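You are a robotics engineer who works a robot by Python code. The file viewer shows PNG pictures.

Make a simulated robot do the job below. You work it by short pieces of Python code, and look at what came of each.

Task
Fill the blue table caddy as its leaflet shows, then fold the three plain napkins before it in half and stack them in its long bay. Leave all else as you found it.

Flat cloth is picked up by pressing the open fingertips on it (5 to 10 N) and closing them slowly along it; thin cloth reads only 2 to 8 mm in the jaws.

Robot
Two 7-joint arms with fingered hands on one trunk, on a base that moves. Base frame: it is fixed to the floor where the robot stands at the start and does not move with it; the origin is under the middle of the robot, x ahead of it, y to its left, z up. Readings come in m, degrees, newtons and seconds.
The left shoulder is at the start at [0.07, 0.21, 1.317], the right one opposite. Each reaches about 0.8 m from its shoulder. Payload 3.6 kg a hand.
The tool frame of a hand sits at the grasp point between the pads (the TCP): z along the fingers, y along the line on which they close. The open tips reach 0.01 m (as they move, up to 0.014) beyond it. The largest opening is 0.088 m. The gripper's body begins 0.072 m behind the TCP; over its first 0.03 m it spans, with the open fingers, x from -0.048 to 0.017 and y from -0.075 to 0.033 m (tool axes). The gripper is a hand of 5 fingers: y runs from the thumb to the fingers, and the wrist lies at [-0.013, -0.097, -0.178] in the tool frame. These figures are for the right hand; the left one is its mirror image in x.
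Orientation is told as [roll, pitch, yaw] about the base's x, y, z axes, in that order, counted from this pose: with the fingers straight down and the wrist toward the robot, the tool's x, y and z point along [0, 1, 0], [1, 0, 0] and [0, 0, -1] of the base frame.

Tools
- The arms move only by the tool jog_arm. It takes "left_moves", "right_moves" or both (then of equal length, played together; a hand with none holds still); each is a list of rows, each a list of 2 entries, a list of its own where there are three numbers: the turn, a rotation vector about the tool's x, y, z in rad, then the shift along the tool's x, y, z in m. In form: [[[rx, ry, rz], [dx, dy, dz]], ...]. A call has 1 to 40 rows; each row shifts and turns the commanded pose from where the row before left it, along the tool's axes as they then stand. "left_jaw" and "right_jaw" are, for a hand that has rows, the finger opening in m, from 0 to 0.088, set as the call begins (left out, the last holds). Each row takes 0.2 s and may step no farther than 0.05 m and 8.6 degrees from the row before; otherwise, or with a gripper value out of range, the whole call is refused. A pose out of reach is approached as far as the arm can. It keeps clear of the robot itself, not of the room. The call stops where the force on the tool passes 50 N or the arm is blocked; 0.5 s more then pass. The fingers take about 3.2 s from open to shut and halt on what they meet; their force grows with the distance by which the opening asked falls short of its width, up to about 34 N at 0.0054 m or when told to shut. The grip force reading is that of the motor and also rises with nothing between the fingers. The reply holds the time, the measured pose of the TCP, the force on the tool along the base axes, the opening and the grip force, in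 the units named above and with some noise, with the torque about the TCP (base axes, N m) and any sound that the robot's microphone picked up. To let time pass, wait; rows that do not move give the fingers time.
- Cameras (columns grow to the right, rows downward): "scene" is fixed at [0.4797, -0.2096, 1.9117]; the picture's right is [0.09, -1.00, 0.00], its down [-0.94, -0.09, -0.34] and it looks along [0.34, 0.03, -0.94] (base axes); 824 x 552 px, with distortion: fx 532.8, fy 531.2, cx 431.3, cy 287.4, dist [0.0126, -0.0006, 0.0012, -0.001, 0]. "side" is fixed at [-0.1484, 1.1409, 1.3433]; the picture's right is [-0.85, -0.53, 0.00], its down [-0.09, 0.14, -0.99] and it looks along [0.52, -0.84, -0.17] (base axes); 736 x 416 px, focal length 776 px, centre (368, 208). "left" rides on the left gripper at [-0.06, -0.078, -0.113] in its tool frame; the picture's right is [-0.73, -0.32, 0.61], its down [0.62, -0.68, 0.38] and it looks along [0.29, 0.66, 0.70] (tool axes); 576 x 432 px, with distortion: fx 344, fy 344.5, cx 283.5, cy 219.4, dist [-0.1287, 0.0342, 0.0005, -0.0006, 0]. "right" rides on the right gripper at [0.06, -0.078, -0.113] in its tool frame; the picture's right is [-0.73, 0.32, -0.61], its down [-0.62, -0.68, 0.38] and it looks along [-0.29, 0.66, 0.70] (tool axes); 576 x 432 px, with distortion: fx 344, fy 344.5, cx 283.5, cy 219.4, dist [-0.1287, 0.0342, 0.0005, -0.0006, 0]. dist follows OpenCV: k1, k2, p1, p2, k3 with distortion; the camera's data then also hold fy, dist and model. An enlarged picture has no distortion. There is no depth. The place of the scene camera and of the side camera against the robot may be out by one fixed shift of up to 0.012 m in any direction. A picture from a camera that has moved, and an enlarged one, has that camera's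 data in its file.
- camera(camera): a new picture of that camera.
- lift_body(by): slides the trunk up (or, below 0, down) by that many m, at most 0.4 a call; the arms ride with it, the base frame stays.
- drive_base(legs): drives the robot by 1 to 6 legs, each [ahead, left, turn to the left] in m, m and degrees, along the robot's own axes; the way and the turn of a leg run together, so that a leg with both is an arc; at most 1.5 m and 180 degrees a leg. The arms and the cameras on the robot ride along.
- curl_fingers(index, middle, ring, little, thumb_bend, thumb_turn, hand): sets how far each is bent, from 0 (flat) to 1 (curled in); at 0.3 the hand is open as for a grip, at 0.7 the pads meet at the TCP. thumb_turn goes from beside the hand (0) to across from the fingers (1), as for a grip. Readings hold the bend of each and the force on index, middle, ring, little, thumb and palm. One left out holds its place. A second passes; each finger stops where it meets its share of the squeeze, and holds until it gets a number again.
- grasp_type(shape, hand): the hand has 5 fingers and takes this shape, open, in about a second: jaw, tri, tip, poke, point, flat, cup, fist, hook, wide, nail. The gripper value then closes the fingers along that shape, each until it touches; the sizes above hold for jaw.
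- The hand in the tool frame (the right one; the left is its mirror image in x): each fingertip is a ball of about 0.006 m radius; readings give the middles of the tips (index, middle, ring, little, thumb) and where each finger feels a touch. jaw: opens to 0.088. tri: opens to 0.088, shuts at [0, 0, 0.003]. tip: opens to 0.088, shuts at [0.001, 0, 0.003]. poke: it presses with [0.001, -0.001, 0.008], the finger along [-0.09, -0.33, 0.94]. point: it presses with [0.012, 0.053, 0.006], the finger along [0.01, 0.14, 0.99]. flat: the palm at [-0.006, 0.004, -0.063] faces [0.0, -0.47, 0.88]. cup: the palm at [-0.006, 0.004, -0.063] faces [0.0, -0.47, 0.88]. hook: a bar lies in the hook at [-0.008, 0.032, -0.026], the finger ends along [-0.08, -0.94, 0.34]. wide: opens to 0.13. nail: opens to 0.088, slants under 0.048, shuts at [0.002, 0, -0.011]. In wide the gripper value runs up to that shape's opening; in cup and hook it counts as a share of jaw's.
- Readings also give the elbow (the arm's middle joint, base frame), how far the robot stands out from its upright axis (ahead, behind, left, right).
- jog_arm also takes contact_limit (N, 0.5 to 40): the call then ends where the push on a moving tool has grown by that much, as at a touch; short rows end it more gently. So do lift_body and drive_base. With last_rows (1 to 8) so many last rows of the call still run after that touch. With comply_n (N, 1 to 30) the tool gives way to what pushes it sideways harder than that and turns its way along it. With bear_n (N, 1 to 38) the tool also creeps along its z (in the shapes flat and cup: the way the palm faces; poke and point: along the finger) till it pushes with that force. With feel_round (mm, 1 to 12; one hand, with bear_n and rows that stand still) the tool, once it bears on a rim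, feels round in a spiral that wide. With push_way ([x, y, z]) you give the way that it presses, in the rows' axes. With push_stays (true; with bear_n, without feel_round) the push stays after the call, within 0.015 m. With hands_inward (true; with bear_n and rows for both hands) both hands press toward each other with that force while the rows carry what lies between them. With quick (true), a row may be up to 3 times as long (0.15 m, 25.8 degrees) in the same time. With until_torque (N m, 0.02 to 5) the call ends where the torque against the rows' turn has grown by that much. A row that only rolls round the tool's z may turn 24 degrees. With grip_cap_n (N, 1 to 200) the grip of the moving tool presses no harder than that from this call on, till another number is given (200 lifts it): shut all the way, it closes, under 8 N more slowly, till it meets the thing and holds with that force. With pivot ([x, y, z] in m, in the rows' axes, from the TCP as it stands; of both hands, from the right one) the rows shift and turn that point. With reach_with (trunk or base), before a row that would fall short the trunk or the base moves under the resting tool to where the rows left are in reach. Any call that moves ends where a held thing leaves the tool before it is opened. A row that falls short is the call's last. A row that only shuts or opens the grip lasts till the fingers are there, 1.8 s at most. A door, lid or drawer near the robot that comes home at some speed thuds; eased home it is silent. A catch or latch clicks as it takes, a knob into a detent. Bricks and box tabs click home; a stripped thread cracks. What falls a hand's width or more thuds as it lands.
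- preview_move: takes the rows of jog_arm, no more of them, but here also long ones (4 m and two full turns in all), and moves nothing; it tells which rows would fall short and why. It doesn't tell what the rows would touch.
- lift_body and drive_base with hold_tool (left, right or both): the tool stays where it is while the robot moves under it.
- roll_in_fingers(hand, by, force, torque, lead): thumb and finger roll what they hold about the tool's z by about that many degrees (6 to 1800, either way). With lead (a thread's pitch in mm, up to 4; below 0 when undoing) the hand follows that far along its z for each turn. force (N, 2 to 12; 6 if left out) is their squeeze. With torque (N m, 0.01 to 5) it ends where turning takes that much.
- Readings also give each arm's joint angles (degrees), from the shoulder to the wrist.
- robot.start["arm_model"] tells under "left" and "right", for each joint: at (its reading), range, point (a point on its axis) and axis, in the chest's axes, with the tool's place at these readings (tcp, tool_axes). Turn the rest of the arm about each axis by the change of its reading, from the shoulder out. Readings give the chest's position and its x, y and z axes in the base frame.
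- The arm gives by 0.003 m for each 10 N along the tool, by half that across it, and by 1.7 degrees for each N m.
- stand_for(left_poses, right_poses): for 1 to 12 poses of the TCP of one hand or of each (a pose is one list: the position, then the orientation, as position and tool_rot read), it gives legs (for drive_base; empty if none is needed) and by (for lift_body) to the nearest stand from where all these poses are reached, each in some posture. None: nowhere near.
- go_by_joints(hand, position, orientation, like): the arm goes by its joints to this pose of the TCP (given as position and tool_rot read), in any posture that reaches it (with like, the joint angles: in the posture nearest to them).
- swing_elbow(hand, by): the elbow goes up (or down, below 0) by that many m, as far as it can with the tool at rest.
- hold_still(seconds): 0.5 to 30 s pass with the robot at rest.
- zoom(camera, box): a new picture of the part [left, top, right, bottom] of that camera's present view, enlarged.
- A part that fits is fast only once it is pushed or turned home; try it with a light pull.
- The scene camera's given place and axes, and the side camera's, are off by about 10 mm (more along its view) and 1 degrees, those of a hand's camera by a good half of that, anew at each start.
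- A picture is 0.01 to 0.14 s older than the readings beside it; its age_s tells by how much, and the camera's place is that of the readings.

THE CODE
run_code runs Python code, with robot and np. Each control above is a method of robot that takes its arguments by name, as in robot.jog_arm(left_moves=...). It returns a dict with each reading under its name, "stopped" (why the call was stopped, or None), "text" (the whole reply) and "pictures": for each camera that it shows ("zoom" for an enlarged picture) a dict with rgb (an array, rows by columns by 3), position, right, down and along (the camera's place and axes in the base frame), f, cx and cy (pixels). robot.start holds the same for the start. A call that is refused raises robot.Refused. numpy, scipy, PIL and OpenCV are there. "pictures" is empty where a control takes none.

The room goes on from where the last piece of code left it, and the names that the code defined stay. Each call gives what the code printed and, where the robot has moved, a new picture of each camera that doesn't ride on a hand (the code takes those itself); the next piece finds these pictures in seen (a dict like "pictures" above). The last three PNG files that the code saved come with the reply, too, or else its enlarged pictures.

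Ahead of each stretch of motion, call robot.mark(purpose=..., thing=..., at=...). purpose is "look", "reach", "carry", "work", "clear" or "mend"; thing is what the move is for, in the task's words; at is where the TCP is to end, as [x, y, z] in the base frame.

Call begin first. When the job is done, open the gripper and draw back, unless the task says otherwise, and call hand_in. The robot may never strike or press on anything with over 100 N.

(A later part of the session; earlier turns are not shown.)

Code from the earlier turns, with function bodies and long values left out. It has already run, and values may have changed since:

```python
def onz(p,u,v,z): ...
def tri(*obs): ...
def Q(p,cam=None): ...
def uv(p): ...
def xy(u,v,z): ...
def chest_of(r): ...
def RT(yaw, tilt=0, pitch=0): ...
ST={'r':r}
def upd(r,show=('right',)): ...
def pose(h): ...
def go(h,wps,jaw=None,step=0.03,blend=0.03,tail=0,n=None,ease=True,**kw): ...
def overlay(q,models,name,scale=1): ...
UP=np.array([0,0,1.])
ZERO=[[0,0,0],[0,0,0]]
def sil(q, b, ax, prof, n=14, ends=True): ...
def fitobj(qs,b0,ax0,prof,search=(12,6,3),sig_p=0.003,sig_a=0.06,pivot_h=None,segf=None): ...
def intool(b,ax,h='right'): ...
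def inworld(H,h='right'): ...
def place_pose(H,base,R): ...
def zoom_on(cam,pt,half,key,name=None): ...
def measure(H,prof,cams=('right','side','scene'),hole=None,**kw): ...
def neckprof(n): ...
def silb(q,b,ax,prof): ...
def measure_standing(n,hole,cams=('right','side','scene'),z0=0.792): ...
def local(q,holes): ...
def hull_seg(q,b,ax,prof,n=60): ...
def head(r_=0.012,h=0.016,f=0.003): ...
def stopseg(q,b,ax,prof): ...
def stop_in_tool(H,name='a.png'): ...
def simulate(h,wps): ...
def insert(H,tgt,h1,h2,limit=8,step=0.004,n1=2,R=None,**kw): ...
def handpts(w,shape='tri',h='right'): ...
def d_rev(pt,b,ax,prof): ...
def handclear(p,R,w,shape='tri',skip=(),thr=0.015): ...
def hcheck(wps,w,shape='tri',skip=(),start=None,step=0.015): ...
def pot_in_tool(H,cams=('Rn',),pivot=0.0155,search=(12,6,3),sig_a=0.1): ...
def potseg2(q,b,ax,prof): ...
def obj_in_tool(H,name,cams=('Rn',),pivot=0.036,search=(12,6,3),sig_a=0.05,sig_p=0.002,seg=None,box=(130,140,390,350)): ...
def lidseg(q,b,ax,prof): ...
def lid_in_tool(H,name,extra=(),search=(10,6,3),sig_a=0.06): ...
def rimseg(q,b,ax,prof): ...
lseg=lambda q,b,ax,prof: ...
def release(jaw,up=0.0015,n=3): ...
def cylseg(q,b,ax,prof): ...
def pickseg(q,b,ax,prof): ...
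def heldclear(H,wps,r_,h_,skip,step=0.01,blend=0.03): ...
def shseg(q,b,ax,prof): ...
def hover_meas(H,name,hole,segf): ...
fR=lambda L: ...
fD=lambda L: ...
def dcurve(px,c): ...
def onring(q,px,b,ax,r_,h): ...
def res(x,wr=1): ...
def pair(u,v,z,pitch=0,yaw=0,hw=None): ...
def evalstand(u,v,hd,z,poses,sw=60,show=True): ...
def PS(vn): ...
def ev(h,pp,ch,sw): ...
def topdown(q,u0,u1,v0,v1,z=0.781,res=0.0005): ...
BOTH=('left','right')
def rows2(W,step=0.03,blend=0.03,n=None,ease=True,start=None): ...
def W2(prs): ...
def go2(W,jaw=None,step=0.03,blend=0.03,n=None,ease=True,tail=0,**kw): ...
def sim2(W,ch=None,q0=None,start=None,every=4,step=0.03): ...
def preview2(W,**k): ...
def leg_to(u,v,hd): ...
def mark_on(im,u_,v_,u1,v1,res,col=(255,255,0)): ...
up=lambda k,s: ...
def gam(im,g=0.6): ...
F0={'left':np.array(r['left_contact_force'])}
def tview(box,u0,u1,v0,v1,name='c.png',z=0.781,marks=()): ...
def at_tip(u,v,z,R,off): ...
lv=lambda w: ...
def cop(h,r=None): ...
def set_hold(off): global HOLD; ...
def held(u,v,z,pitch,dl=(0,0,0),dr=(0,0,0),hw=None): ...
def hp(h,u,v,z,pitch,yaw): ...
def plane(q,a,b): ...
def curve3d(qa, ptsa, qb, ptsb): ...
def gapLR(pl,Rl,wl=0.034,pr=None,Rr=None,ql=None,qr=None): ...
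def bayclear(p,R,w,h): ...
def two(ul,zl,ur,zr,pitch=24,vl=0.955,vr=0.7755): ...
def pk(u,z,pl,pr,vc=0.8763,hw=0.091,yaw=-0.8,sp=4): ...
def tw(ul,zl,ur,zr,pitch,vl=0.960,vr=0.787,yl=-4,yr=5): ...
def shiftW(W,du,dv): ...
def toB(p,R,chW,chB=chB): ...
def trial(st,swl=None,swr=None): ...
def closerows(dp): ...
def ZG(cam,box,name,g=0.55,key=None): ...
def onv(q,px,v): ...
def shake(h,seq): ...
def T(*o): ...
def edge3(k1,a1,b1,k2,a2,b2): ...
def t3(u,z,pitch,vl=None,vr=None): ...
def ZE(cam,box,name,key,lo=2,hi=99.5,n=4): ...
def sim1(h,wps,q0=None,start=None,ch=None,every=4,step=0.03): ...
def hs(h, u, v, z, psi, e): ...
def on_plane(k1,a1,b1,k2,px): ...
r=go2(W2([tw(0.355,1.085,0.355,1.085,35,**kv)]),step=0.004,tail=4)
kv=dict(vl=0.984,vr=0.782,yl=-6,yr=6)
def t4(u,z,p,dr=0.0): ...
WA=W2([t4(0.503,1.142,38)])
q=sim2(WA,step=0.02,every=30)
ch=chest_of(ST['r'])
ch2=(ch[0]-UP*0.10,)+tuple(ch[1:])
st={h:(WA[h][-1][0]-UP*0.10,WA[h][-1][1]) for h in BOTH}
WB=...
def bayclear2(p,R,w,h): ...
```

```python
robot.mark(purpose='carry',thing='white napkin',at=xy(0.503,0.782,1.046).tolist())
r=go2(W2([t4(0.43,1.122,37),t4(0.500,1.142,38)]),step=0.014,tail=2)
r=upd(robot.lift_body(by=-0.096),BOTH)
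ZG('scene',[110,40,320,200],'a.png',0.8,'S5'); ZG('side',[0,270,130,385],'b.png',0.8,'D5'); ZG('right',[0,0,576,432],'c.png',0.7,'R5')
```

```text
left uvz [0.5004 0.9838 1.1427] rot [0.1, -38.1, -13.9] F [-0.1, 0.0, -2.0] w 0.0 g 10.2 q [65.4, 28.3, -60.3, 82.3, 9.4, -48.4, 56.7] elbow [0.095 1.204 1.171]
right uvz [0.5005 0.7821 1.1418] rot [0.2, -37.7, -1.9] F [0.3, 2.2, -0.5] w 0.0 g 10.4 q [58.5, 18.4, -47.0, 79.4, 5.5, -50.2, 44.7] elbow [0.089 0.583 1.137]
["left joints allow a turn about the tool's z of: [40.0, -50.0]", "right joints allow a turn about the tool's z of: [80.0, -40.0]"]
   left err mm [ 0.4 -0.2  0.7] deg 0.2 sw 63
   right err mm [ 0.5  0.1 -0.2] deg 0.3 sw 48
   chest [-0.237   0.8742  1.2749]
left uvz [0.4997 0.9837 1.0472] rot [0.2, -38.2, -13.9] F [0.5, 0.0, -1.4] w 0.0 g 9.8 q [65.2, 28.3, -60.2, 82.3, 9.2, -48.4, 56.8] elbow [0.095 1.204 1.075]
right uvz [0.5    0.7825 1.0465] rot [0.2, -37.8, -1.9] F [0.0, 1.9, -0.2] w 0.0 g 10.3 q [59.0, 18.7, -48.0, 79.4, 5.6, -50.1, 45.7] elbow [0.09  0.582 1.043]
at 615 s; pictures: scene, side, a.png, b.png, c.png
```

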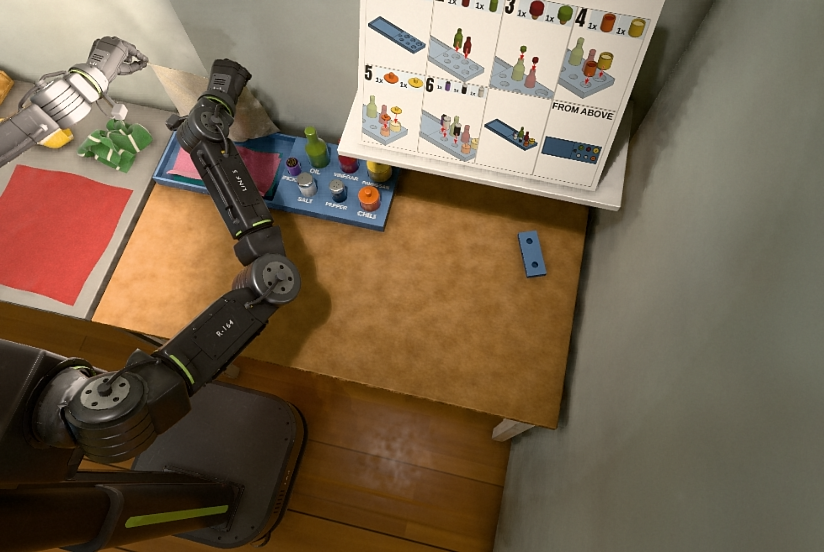

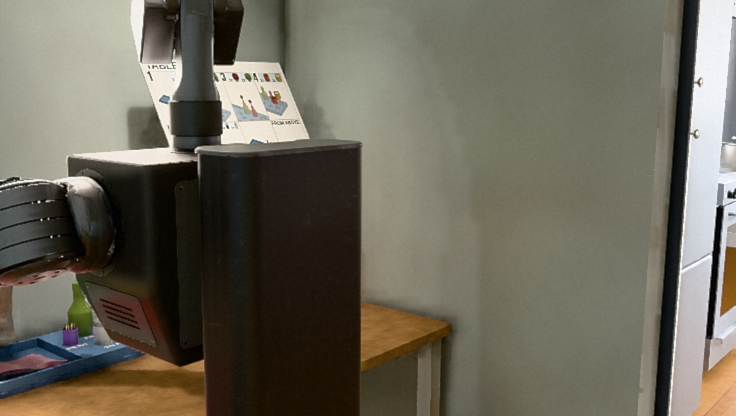

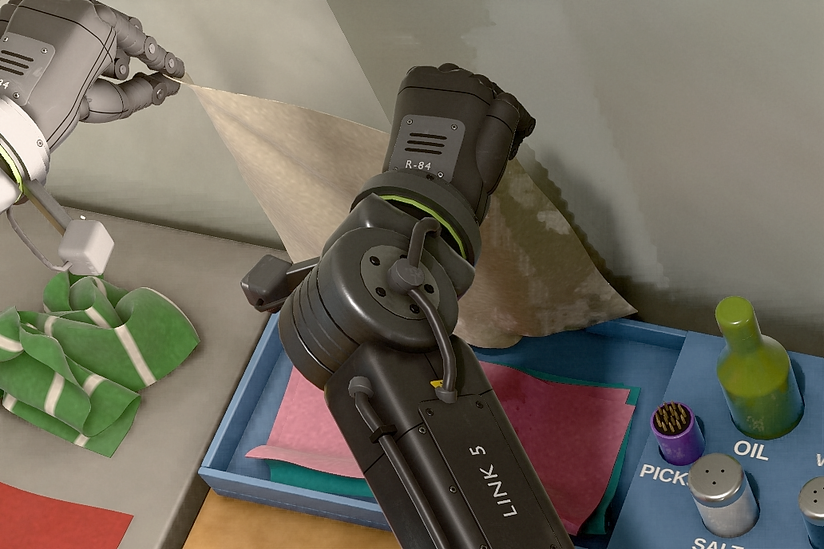

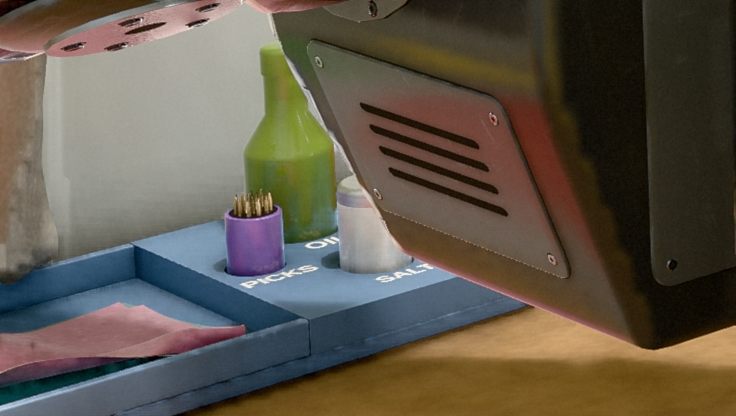

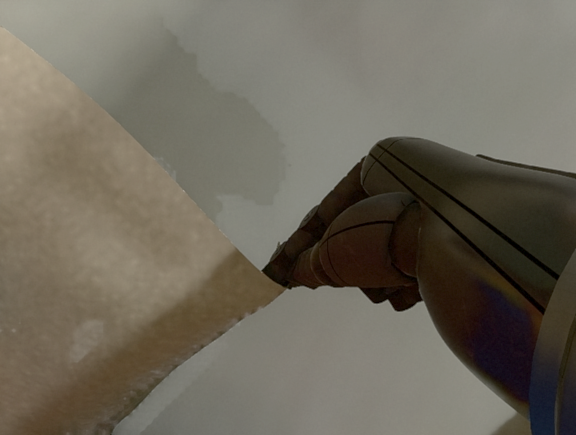

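```python
robot.mark(purpose='work',thing='white napkin',at=xy(0.475,0.782,0.826).tolist())
r=go2(W2([t4(0.497,1.036,38),t4(0.478,1.026,37),t4(0.435,0.992,35),t4(0.408,0.958,33)]),step=0.011,blend=0.015)
ZG('scene',[120,90,310,217],'a.png',0.8,'S5'); ZG('side',[0,290,130,390],'b.png',0.7,'D5'); ZG('left',[0,0,576,432],'c.png',0.7,'L5')
```

```text
left uvz [0.409  0.9841 0.9574] rot [-0.1, -33.3, -13.6] F [0.7, -0.4, -1.1] w 0.0 g 9.9 q [51.0, 36.1, -61.2, 101.5, 0.7, -56.6, 64.9] elbow [0.045 1.241 1.025]
right uvz [0.409  0.7816 0.9575] rot [0.1, -33.1, -1.8] F [0.3, 2.0, 0.1] w 0.0 g 10.3 q [43.0, 26.0, -49.3, 99.3, -1.8, -57.6, 52.4] elbow [0.032 0.545 0.984]
["left joints allow a turn about the tool's z of: [50.0, -60.0]", "right joints allow a turn about the tool's z of: [60.0, -60.0]"]
   left err mm [ 1.   0.1 -0.6] deg 0.3 sw 64
   right err mm [ 1.  -0.4 -0.5] deg 0.1 sw 49
   chest [-0.2381  0.8743  1.1798]
at 619 s; pictures: scene, side, a.png, b.png, c.png
```

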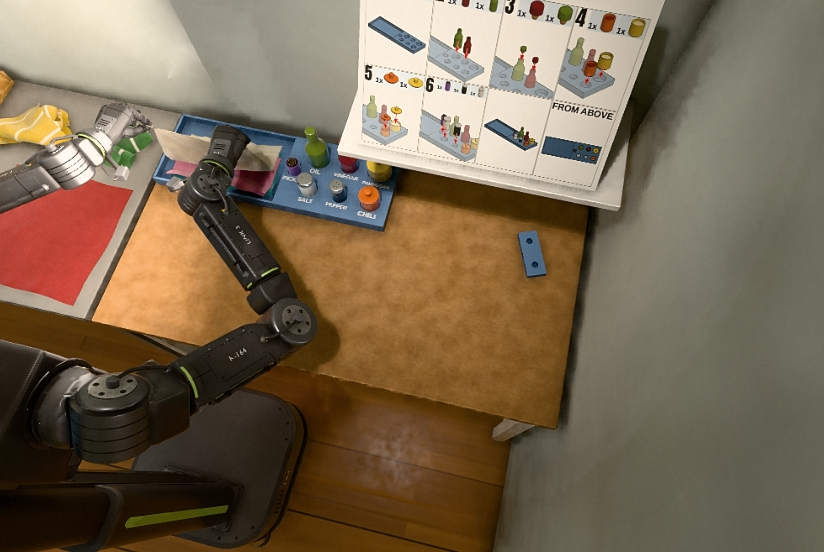

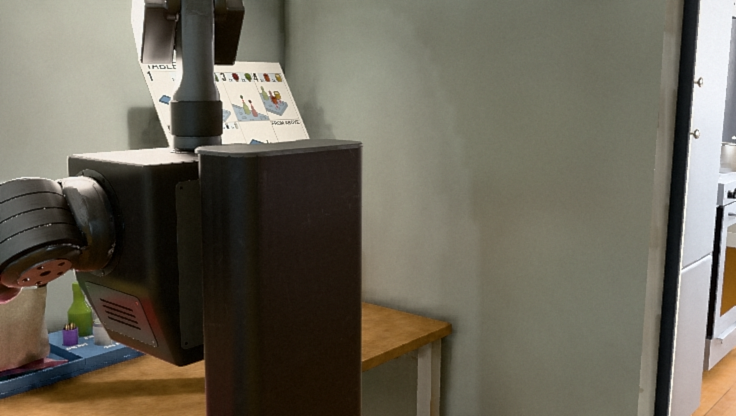

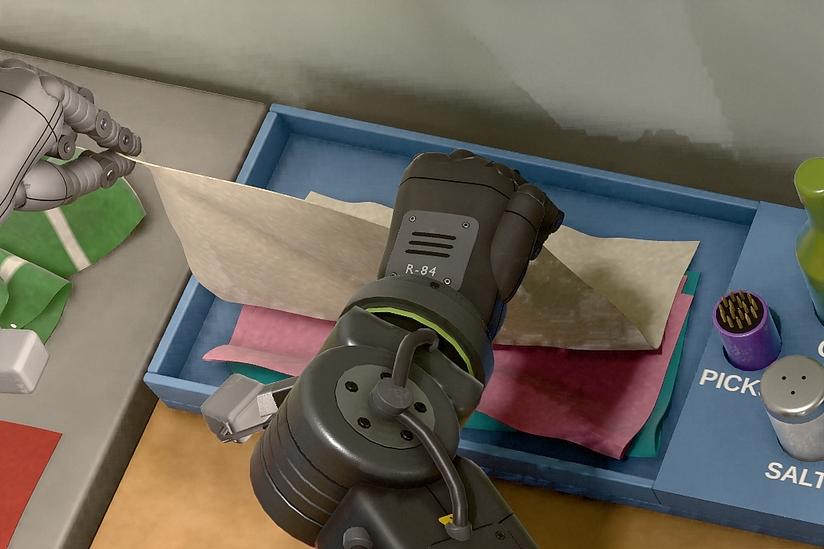

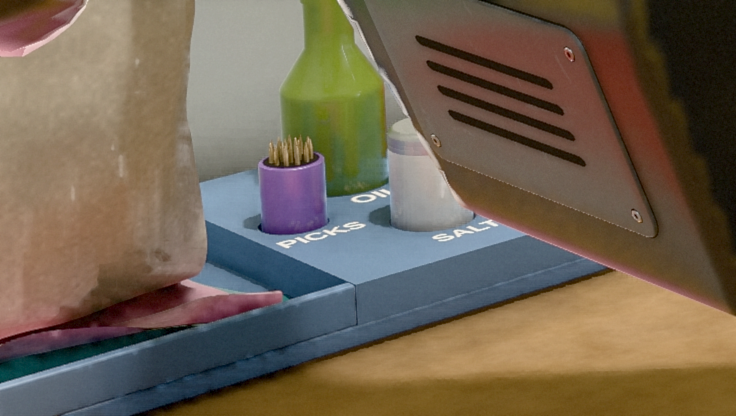

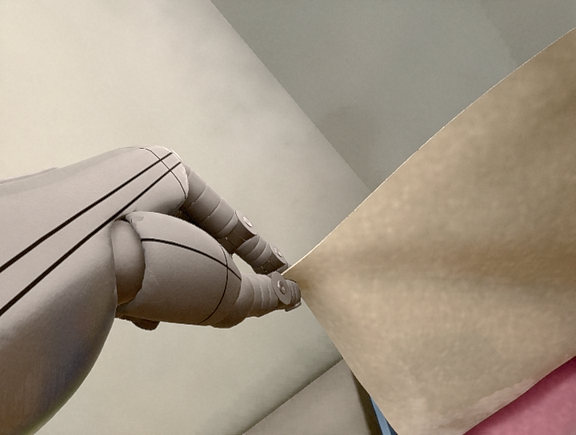

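```python
for n,px in [('B',(699,241)),('A',(310,191)),('e1',(350,204)),('e2',(385,204)),('e3',(563,226)),('e4',(600,238)),('bendR',(660,349)),('bendL',(215,300))]:
    print(n,[uv(onz(Q('S5'),*px,z)).round(3).tolist() for z in (0.797,0.805)])
ZG('scene',[165,115,225,165],'a.png',0.9,'S6'); ZG('scene',[235,125,295,180],'b.png',0.8,'S7')
```

```text
B [[0.522, 0.762, 0.797], [0.517, 0.758, 0.805]]
A [[0.503, 0.991, 0.797], [0.498, 0.986, 0.805]]
e1 [[0.5, 0.965, 0.797], [0.495, 0.96, 0.805]]
e2 [[0.504, 0.946, 0.797], [0.5, 0.941, 0.805]]
e3 [[0.514, 0.841, 0.797], [0.509, 0.837, 0.805]]
e4 [[0.511, 0.817, 0.797], [0.506, 0.813, 0.805]]
bendR [[0.449, 0.76, 0.797], [0.444, 0.757, 0.805]]
bendL [[0.422, 1.016, 0.797], [0.418, 1.011, 0.805]]
at 619 s; pictures: a.png, b.png
```

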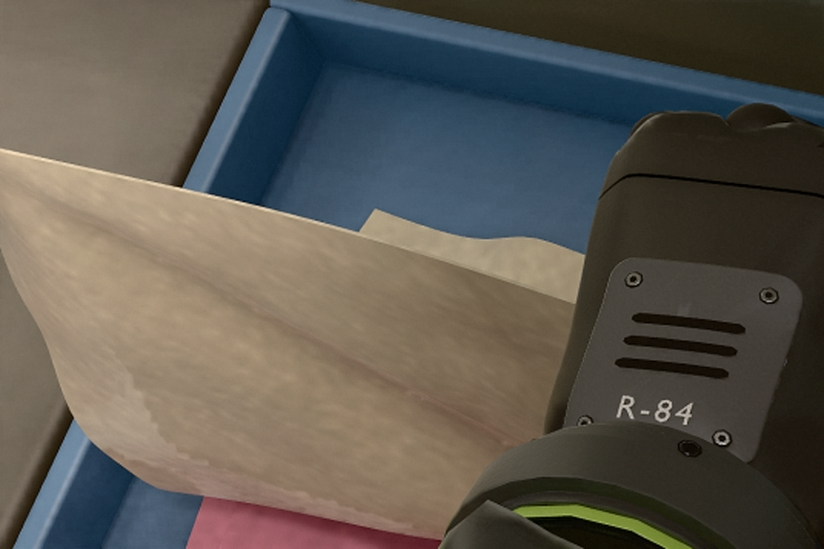

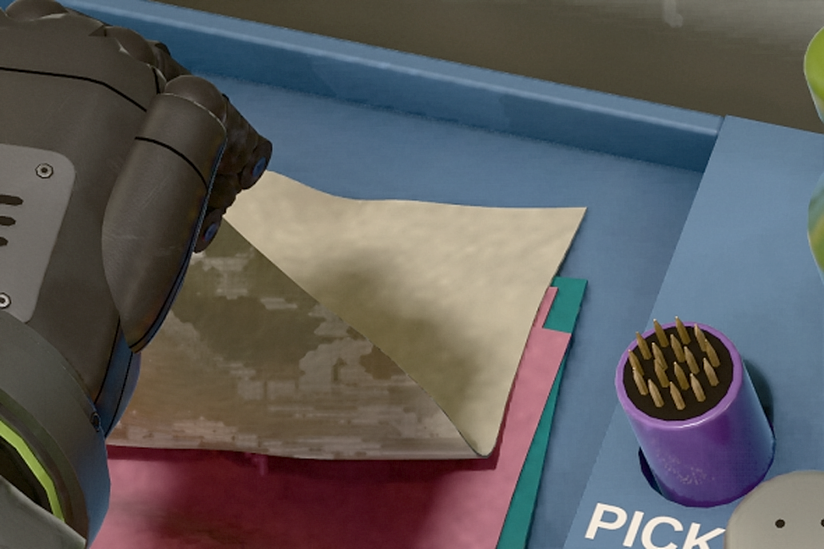

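```python
kv=dict(vl=0.983,vr=0.781,yl=-6,yr=6)
W=W2([t4(0.398,0.932,31,0.006),t4(0.400,0.905,29,0.010),t4(0.420,0.874,25,0.012),t4(0.458,0.848,20,0.014)])
sim2(W,step=0.012,every=40)
r=go2(W,step=0.010,blend=0.02)
ZG('scene',[135,90,315,210],'a.png',0.8,'S5'); ZG('side',[0,320,110,390],'b.png',0.7,'D5'); ZG('right',[100,170,400,395],'c.png',0.6,'R5')
```

```text
0 | l [0.41, 0.98, 0.95] e0.000 [51, 36, -61, 101, 1, -56, 65] sw64 wall0.22 sh0.42 | r [0.41, 0.78, 0.95] e0.000 [43, 26, -49, 99, -2, -57, 52] sw49 wall0.22 sh0.20 gap0.062
13 | l [0.46, 0.98, 0.85] e0.000 [55, 25, -67, 71, 13, -44, 57] sw66 wall0.15 sh0.43 | r [0.47, 0.78, 0.85] e0.000 [51, 15, -54, 63, 10, -43, 45] sw51 wall0.14 sh0.20 gap0.059
left uvz [0.4566 0.9835 0.8472] rot [-0.1, -19.8, -13.8] F [-0.7, -0.1, -0.5] w 0.0 g 10.4 q [53.9, 25.3, -66.0, 72.4, 12.9, -44.4, 56.6] elbow [0.073 1.188 1.019]
right uvz [0.4721 0.7813 0.8479] rot [-0.3, -20.1, -1.3] F [0.0, 0.9, 0.0] w 0.0 g 10.0 q [50.3, 15.3, -54.0, 64.1, 9.5, -43.4, 44.8] elbow [0.068 0.602 1.   ]
["left joints allow a turn about the tool's z of: [30.0, -90.0]", "right joints allow a turn about the tool's z of: [70.0, -30.0]"]
   left err mm [-1.4  0.5 -0.8] deg 0.3 sw 65
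   right err mm [ 0.1  0.3 -0.1] deg 0.4 sw 51
   chest [-0.2375  0.8744  1.1794]
at 622 s; pictures: scene, side, a.png, b.png, c.png
```

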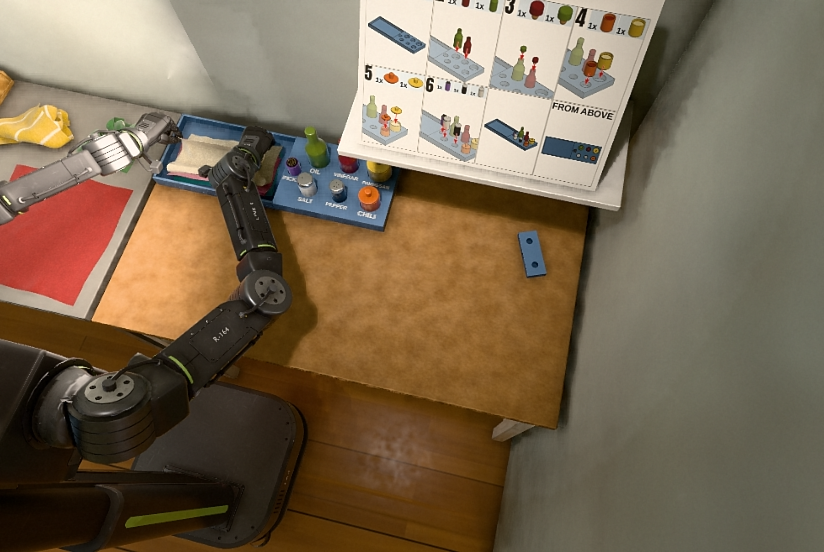

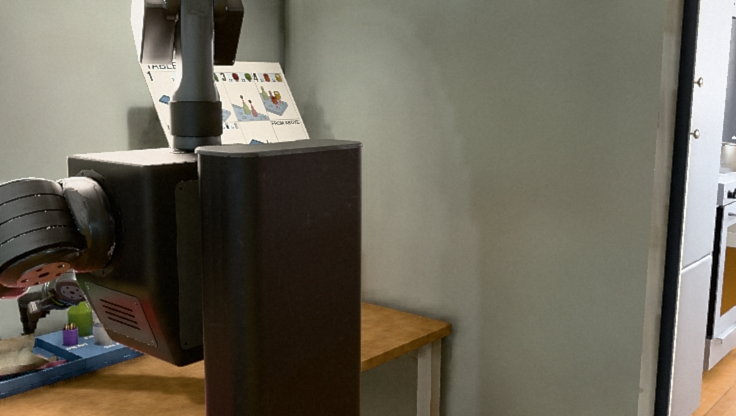

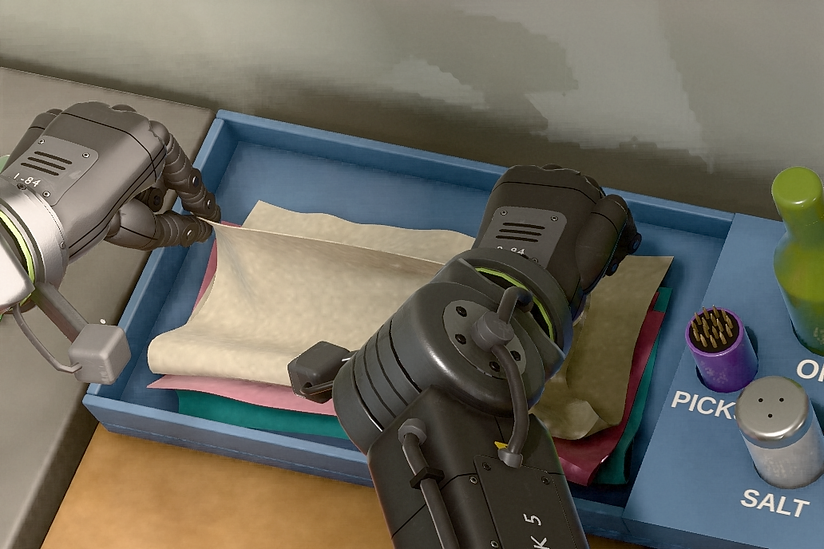

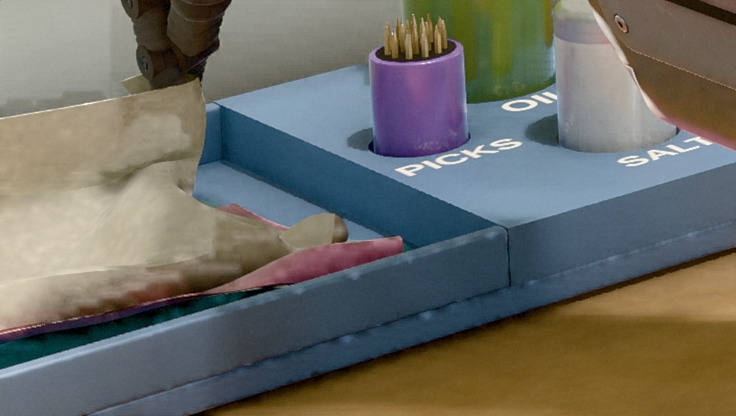

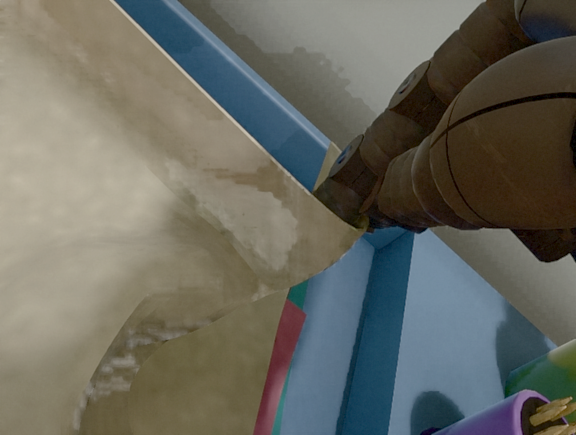

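```python
ZG('scene',[240,135,290,195],'a.png',0.55,'S6'); ZG('right',[90,255,330,432],'b.png',0.6,'R6'); ZG('side',[10,325,70,370],'c.png',0.6,'D6')
```

```text
at 622 s; pictures: a.png, b.png, c.png
```

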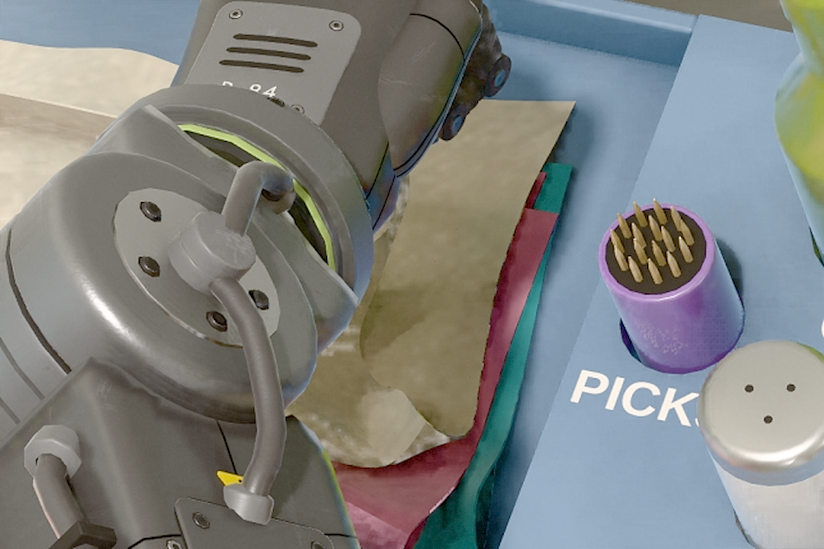

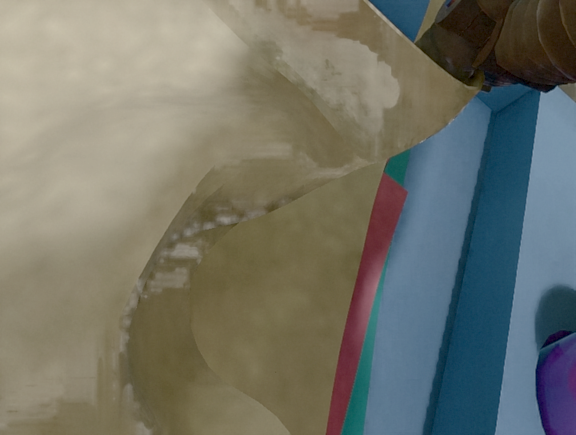

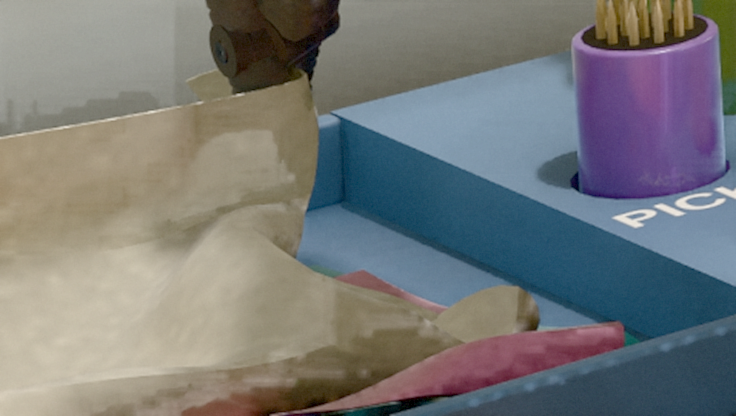

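```python
tview([150,100,320,214],0.33,0.57,0.69,1.05,'a.png',z=0.81); ZG('left',[170,200,480,432],'b.png',0.7,'L5'); ZG('scene',[160,125,220,180],'c.png',0.9,'S7')
print('loop R',uv(tri((Q('S6'),400,390),(Q('D6'),505,288))[0]),uv(onz(Q('S6'),465,437,0.803)),uv(onz(Q('S6'),360,467,0.812)))
print('A',uv(onz(Q('S5'),259,201,0.798)),'B',uv(onz(Q('S5'),673,257,0.797)))
```

```text
loop R [0.4127 0.7643 0.8146] [0.4125 0.7523 0.803 ] [0.3933 0.7717 0.812 ]
A [0.503  0.9908 0.798 ] B [0.5208 0.76   0.797 ]
at 622 s; pictures: a.png, b.png, c.png
```

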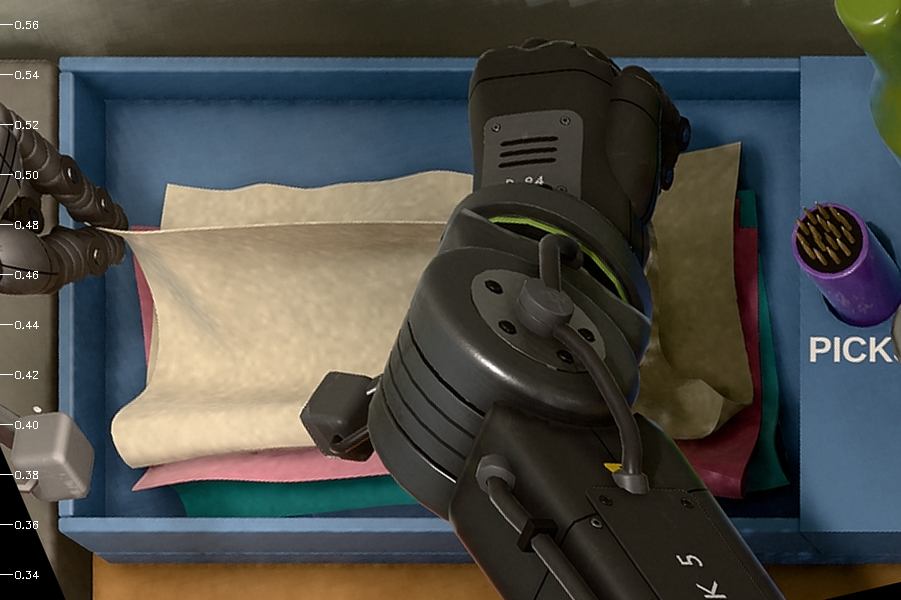

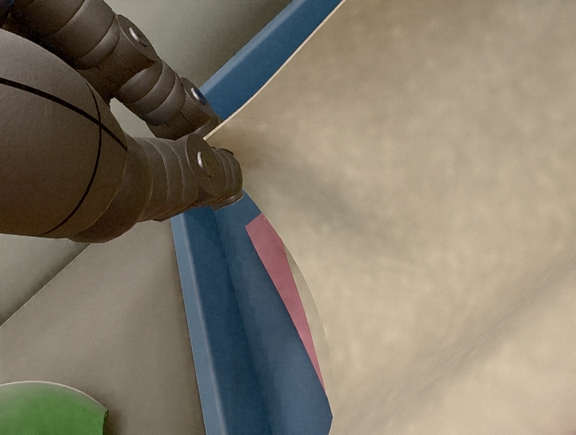

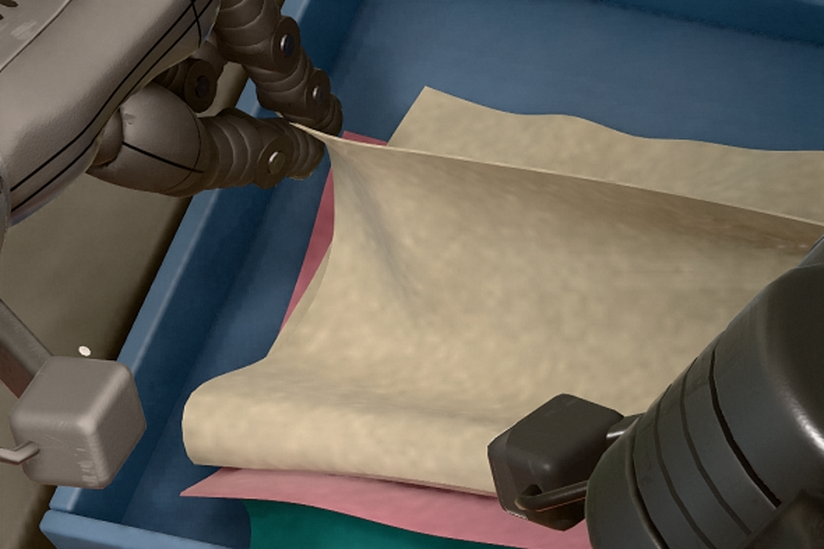

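```python
for yr,yl,pr in [(-30,-30,20),(-40,-35,22),(-50,-40,22)]:
    W={'left':[hp('left',0.477,0.981,0.824,18,yl)],'right':[hp('right',0.493,0.779,0.830,pr,yr)]}
    print('==',yr,yl); sim2(W,step=0.01,every=40); print([bayclear2(*W[h][-1],0.03,h) for h in BOTH])
```

```text
== -30 -30
 0 | l [0.46, 0.98, 0.85] e0.000 [54, 25, -66, 71, 13, -43, 56] sw65 wall0.15 sh0.43 | r [0.47, 0.78, 0.85] e0.000 [50, 15, -54, 63, 9, -43, 45] sw51 wall0.14 sh0.20 gap0.059
17 | l [0.48, 0.98, 0.82] e0.000 [67, 23, -88, 50, 79, -16, -2] sw87 wall0.11 sh0.49 | r [0.49, 0.78, 0.83] e0.000 [60, -10, -50, 23, -19, -56, 82] sw41 wall0.11 sh0.26 gap0.071
[(0.0207, 'thumb', 'left'), (0.0263, 'little', 'picks')]
== -40 -35
 0 | l [0.46, 0.98, 0.85] e0.000 [54, 25, -66, 71, 13, -44, 56] sw65 wall0.15 sh0.43 | r [0.47, 0.78, 0.85] e0.000 [50, 15, -54, 63, 9, -43, 45] sw51 wall0.14 sh0.20 gap0.059
22 | l [0.48, 0.98, 0.82] e0.000 [65, 22, -81, 46, 97, -20, -28] sw82 wall0.10 sh0.50 | r [0.49, 0.78, 0.83] e0.018 [60, -15, -35, 19, -38, -62, 88] sw24 wall0.11 sh0.28 gap0.070
[(0.0192, 'thumb', 'left'), (0.0284, 'little', 'picks')]
== -50 -40
 0 | l [0.46, 0.98, 0.85] e0.000 [54, 25, -66, 71, 13, -44, 56] sw65 wall0.15 sh0.43 | r [0.47, 0.78, 0.85] e0.000 [50, 15, -54, 63, 9, -43, 45] sw51 wall0.14 sh0.20 gap0.059
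26 | l [0.48, 0.98, 0.82] e0.000 [63, 20, -73, 40, 106, -26, -46] sw75 wall0.10 sh0.51 | r [0.49, 0.78, 0.83] e0.041 [65, -20, -28, 6, -45, -66, 97] sw-161 wall0.11 sh0.29 gap0.072
[(0.0177, 'thumb', 'left'), (0.0316, 'little', 'picks')]
at 622 s; pictures: none, as the robot has not moved
```

```python
W={'left':[hp('left',0.477,0.981,0.824,18,-20)],'right':[hp('right',0.492,0.779,0.831,20,-20)]}
sim2(W,step=0.01,every=40)
robot.mark(purpose='work',thing='white napkin',at=W['right'][-1][0].tolist())
r=go2(W,step=0.012)
ZG('right',[100,170,400,395],'a.png',0.6,'R5')
robot.mark(purpose='clear',thing='white napkin',at=W['right'][-1][0].tolist())
r=upd(robot.jog_arm(right_moves=[ZERO],right_jaw=0.018),('right',)); print(r['right_fingertips'])
ZG('right',[100,170,400,395],'b.png',0.6,'R6'); ZG('side',[0,325,80,375],'c.png',0.6,'D6')
```

```text
0 | l [0.46, 0.98, 0.85] e0.000 [54, 25, -66, 71, 13, -44, 56] sw65 wall0.15 sh0.43 | r [0.47, 0.78, 0.85] e0.000 [50, 15, -54, 63, 9, -43, 45] sw51 wall0.14 sh0.20 gap0.059
13 | l [0.48, 0.98, 0.82] e0.000 [61, 23, -76, 56, 40, -25, 32] sw76 wall0.12 sh0.47 | r [0.49, 0.78, 0.83] e0.000 [55, -1, -51, 41, -14, -54, 71] sw42 wall0.12 sh0.24 gap0.053
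left uvz [0.4768 0.9806 0.8245] rot [0.1, -18.2, -27.4] F [-0.9, 0.7, -0.1] w 0.0 g 10.0 q [60.2, 23.3, -74.9, 57.4, 37.7, -25.6, 33.4] elbow [0.089 1.176 1.04 ]
right uvz [0.4922 0.779  0.8308] rot [0.0, -19.8, -27.8] F [0.1, 1.5, 0.1] w 0.0 g 9.5 q [54.2, -0.9, -49.9, 41.7, -14.5, -55.0, 70.7] elbow [0.085 0.687 1.015]
["left joints allow a turn about the tool's z of: [0.0, -80.0]", "right joints allow a turn about the tool's z of: [10.0, -60.0]"]
   left err mm [-0.2 -0.4  0.5] deg 0.4 sw 74
   right err mm [ 0.2 -0.  -0.2] deg 0.2 sw 41
   chest [-0.2373  0.8748  1.1794]
right uvz [0.4922 0.7789 0.8307] rot [0.0, -19.7, -27.8] F [0.2, 1.7, 0.4] w 0.0248 g 0.0 q [54.2, -0.8, -49.9, 41.7, -14.5, -55.0, 70.7] elbow [0.085 0.687 1.015]
["right joints allow a turn about the tool's z of: [10.0, -60.0]"]
[[0.0007, 0.0181, 0.0043], [-0.0084, -0.0035, -0.0404], [-0.0204, -0.006, -0.0473], [-0.0305, -0.0073, -0.0524], [0.0024, -0.0182, 0.0022]]
at 627 s; pictures: scene, side, a.png, b.png, c.png
```

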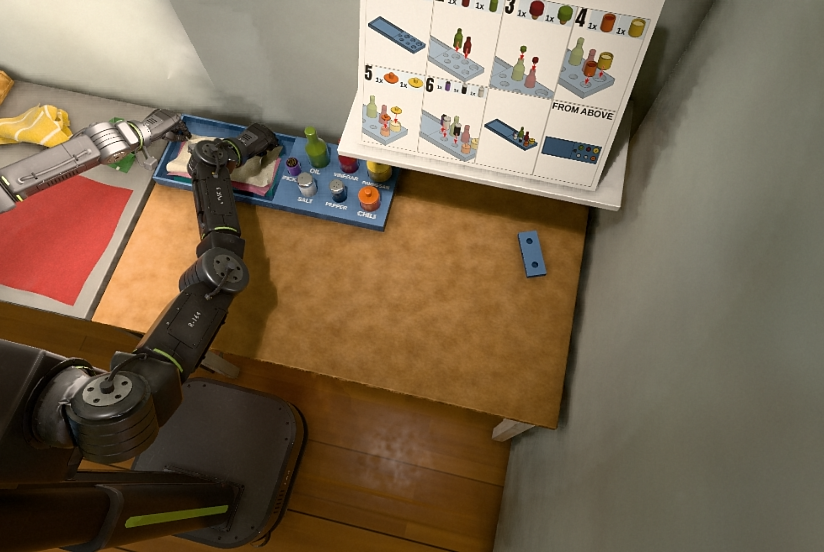

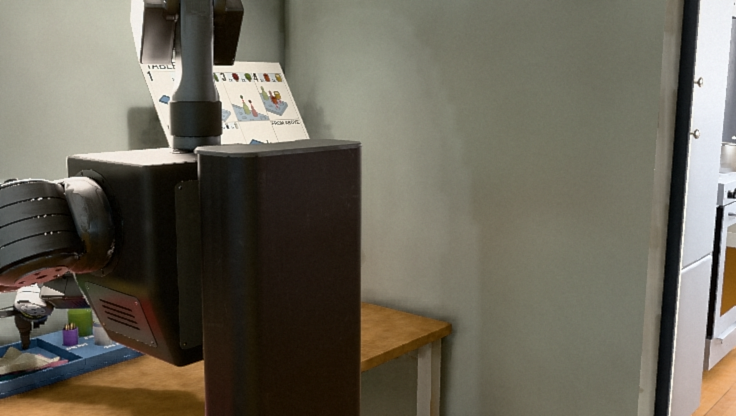

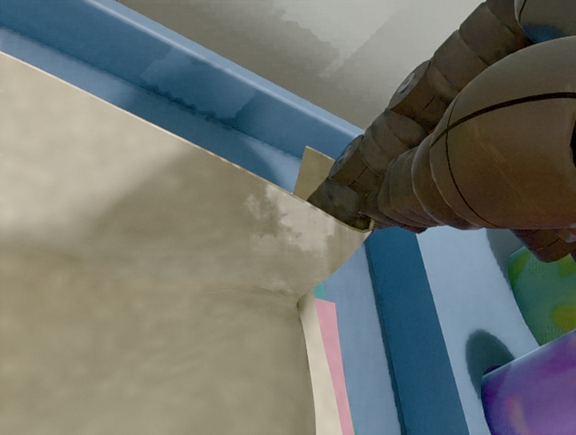

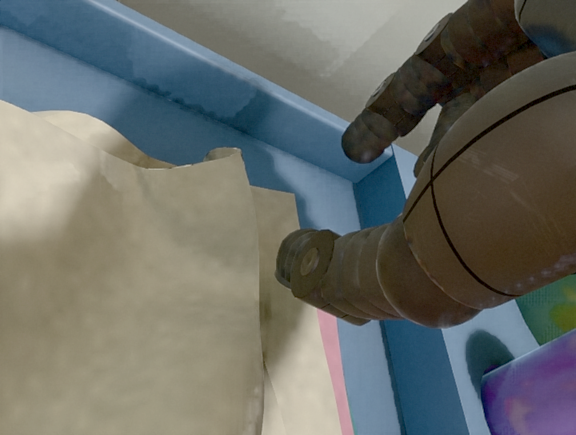

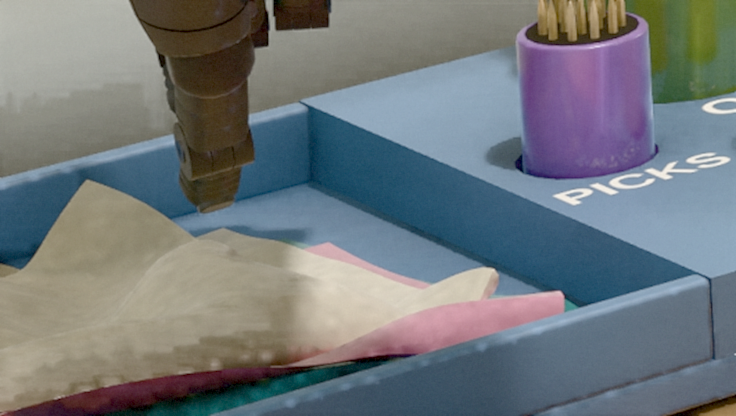

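```python
ZG('right',[140,205,280,310],'a.png',0.7,'R7'); ZG('right',[100,260,330,432],'b.png',0.7,'R8'); ZG('scene',[195,120,295,200],'c.png',0.6,'S6')
T(('R6',240,149),('D6',86,180)); T(('R6',294,193),('D6',222,228))
```

```text
[0.5012 0.8038 0.8215] [0.0001 0.0001]
[0.5238 0.761  0.7927] [0.0002 0.0002]
at 627 s; pictures: a.png, b.png, c.png
```

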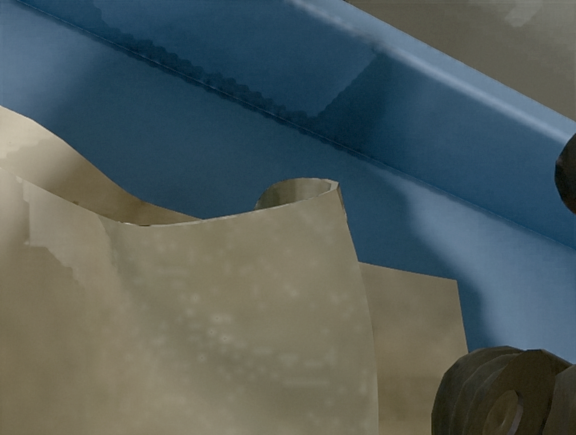

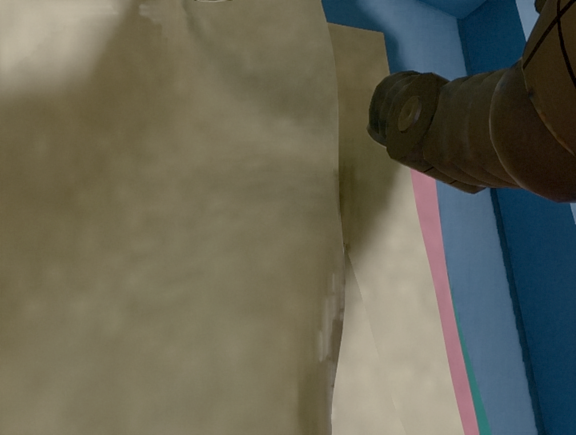

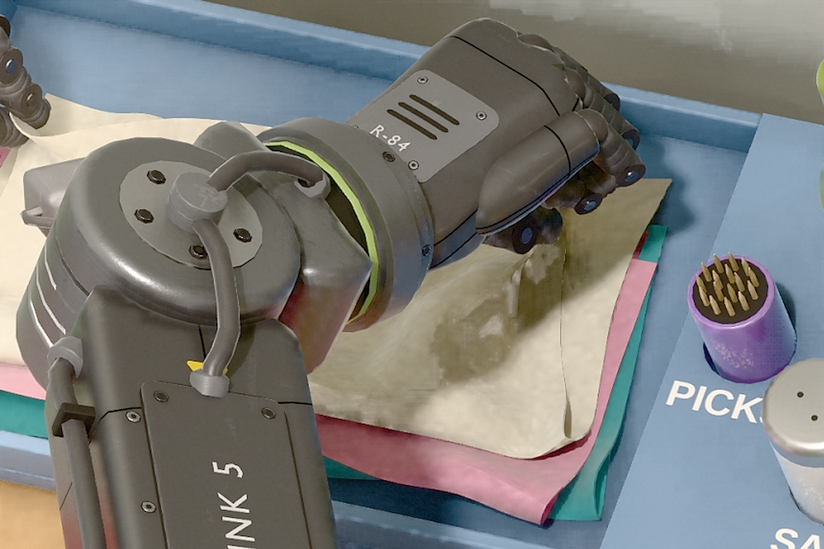

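```python
print('top edge'); curve3d(Q('D6'),[(86,180),(68,203),(50,229),(35,250),(21,269)],Q('R7'),[(337,187),(255,208),(200,221),(130,226),(30,182),(0,168)])
print('fold line'); curve3d(Q('D6'),[(110,188),(140,202),(170,222),(190,236)],Q('R7'),[(340,183),(350,230),(365,290),(375,350),(379,434)])
for px in [(257,205),(280,182),(320,179)]:
    print(px,[uv(onz(Q('R7'),*px,z)).round(4).tolist() for z in (0.80,0.81,0.818)])
ZG('side',[0,338,36,362],'a.png',0.55,'D7'); ZG('right',[180,228,240,273],'b.png',0.8,'R9')
```

```text
top edge
(86, 180) [0.499  0.8049 0.8222] 0.0 [331. 189.]
(68, 203) [0.4969 0.8104 0.8185] 0.0 [266. 205.]
(50, 229) [0.4961 0.8154 0.8137] 0.0 [196. 221.]
(35, 250) [0.4973 0.8187 0.8092] 0.0 [143. 225.]
(21, 269) [0.5016 0.8203 0.8039] 0.0 [104. 215.]
fold line
(110, 188) [0.4962 0.8007 0.8198] 0.0 [352. 236.]
(140, 202) [0.4909 0.7964 0.8164] 0.0 [368. 307.]
(170, 222) [0.4868 0.7915 0.8112] 0.0 [376. 378.]
(190, 236) [0.4823 0.7891 0.8081] 0.0 [379. 434.]
(257, 205) [[0.5152, 0.7992, 0.8], [0.5051, 0.8058, 0.81], [0.4971, 0.8111, 0.818]]
(280, 182) [[0.5204, 0.7958, 0.8], [0.5099, 0.8028, 0.81], [0.5014, 0.8083, 0.818]]
(320, 179) [[0.5238, 0.7897, 0.8], [0.513, 0.7972, 0.81], [0.5043, 0.8032, 0.818]]
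at 627 s; pictures: a.png, b.png
```

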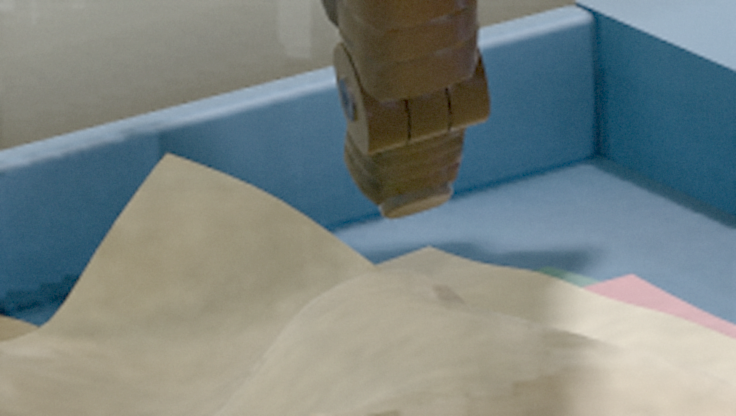

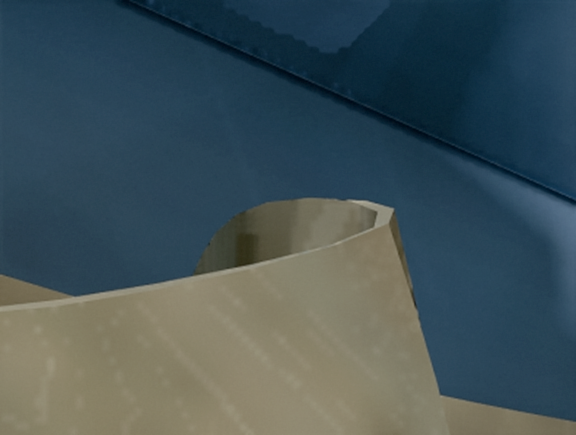

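```python
def pk_(u,v,z,pitch=24,yaw=4):
    R=RT(yaw,0,pitch); return (xy(u,v,z)-R@np.array([0.001,-0.001,0.002]),R)
w=[pk_(0.505,0.80,0.845,23,-5),pk_(0.512,0.826,0.835),pk_(0.512,0.825,0.812)]
W={'right':w+[pk_(0.512,0.80,0.807),pk_(0.513,0.762,0.807)],'left':[pose('left')]*5}
sim2(W,step=0.012,every=3)
print(bayclear2(*W['right'][-1],0.0,'right'))
```

```text
0 | l [0.48, 0.98, 0.82] e0.000 [60, 23, -75, 56, 38, -25, 33] sw75 wall0.12 sh0.47 | r [0.49, 0.78, 0.83] e0.000 [54, -1, -50, 41, -14, -54, 70] sw41 wall0.12 sh0.24 gap0.052
 3 | l [0.48, 0.98, 0.82] e0.000 [60, 23, -75, 56, 38, -25, 33] sw75 wall0.12 sh0.47 | r [0.5, 0.79, 0.84] e0.000 [54, 1, -51, 44, -11, -49, 65] sw43 wall0.11 sh0.23 gap0.051
 6 | l [0.48, 0.98, 0.82] e0.000 [60, 23, -75, 56, 38, -25, 33] sw75 wall0.12 sh0.47 | r [0.51, 0.8, 0.85] e0.000 [54, 3, -51, 45, -7, -42, 59] sw44 wall0.11 sh0.23 gap0.052
 9 | l [0.48, 0.98, 0.82] e0.000 [60, 23, -75, 56, 38, -25, 33] sw75 wall0.12 sh0.47 | r [0.51, 0.82, 0.84] e0.000 [56, 1, -53, 39, -3, -33, 54] sw46 wall0.10 sh0.23 gap0.046
12 | l [0.48, 0.98, 0.82] e0.000 [60, 23, -75, 56, 38, -25, 33] sw75 wall0.12 sh0.47 | r [0.51, 0.82, 0.81] e0.000 [56, -1, -53, 30, -5, -25, 55] sw46 wall0.10 sh0.23 gap0.055
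15 | l [0.48, 0.98, 0.82] e0.000 [60, 23, -75, 56, 38, -25, 33] sw75 wall0.12 sh0.47 | r [0.51, 0.78, 0.81] e0.000 [55, 4, -54, 34, -1, -25, 52] sw48 wall0.10 sh0.22 gap0.087
18 | l [0.48, 0.98, 0.82] e0.000 [60, 23, -75, 56, 38, -25, 33] sw75 wall0.12 sh0.47 | r [0.51, 0.76, 0.81] e0.000 [54, 7, -54, 37, 2, -24, 50] sw50 wall0.10 sh0.20 gap0.109
(0.0088, 'flange', 'picks')
at 627 s; pictures: none, as the robot has not moved
```

```python
e_=pk_(0.513,0.766,0.807,24,-8); print(bayclear2(*e_,0.0,'right'))
sim1('right',[pk_(0.512,0.825,0.812),pk_(0.512,0.80,0.807,24,-2),e_],every=30)
robot.mark(purpose='mend',thing='white napkin',at=e_[0].tolist())
r=upd(robot.grasp_type(shape='poke',hand='right'),('right',)); print(r['right_fingertips'])
r=go('right',[pk_(0.503,0.797,0.845,23,-6),pk_(0.512,0.826,0.838),pk_(0.512,0.825,0.815)],step=0.010,blend=0.012)
p,R=pose('right'); print(uv(p+R@np.array(r['right_fingertips'][0])))
ZG('right',[200,190,400,340],'a.png',0.7,'R7'); ZG('side',[0,330,60,370],'b.png',0.55,'D7')
```

```text
(0.0129, 'index', 'far')
 0 [0.494, 0.782, 0.829] e0.000 [54, -1, -50, 40, -14, -52, 70] sw42 {'shelf': (np.float64(0.243), 'fore'), 'wall': (np.float64(0.115), 'flange'), 'table': (np.float64(0.098), 'flange')}
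 7 [0.513, 0.765, 0.809] e0.000 [55, 1, -51, 33, -15, -34, 68] sw45 {'shelf': (np.float64(0.228), 'fore'), 'wall': (np.float64(0.104), 'flange'), 'table': (np.float64(0.071), 'flange')}
right uvz [0.4922 0.7789 0.8308] rot [0.0, -19.8, -27.8] F [-0.1, 1.8, 0.2] w 0.0 g 0.1 q [54.1, -0.8, -49.9, 41.7, -14.5, -55.0, 70.7] elbow [0.085 0.687 1.015]
[[0.0017, 0.0037, 0.004], [-0.0085, -0.0032, -0.0351], [-0.0205, -0.0062, -0.0441], [-0.0323, -0.0083, -0.0479], [0.0092, 0.0006, -0.0329]]
right uvz [0.5131 0.8246 0.8169] rot [0.2, -24.1, -3.8] F [-0.2, 1.2, 0.6] w 0.0 g 0.0 q [56.0, -2.1, -52.3, 31.3, -6.4, -26.6, 55.5] elbow [0.089 0.693 1.023]
["right joints allow a turn about the tool's z of: [20.0, -10.0]"]
  err mm [ 1.   0.6 -0.3] deg 0.2 sw 45 shelf (np.float64(0.24), 'fore') chest z 1.1794
[0.5126 0.8264 0.8145]
at 633 s; pictures: scene, side, a.png, b.png
```

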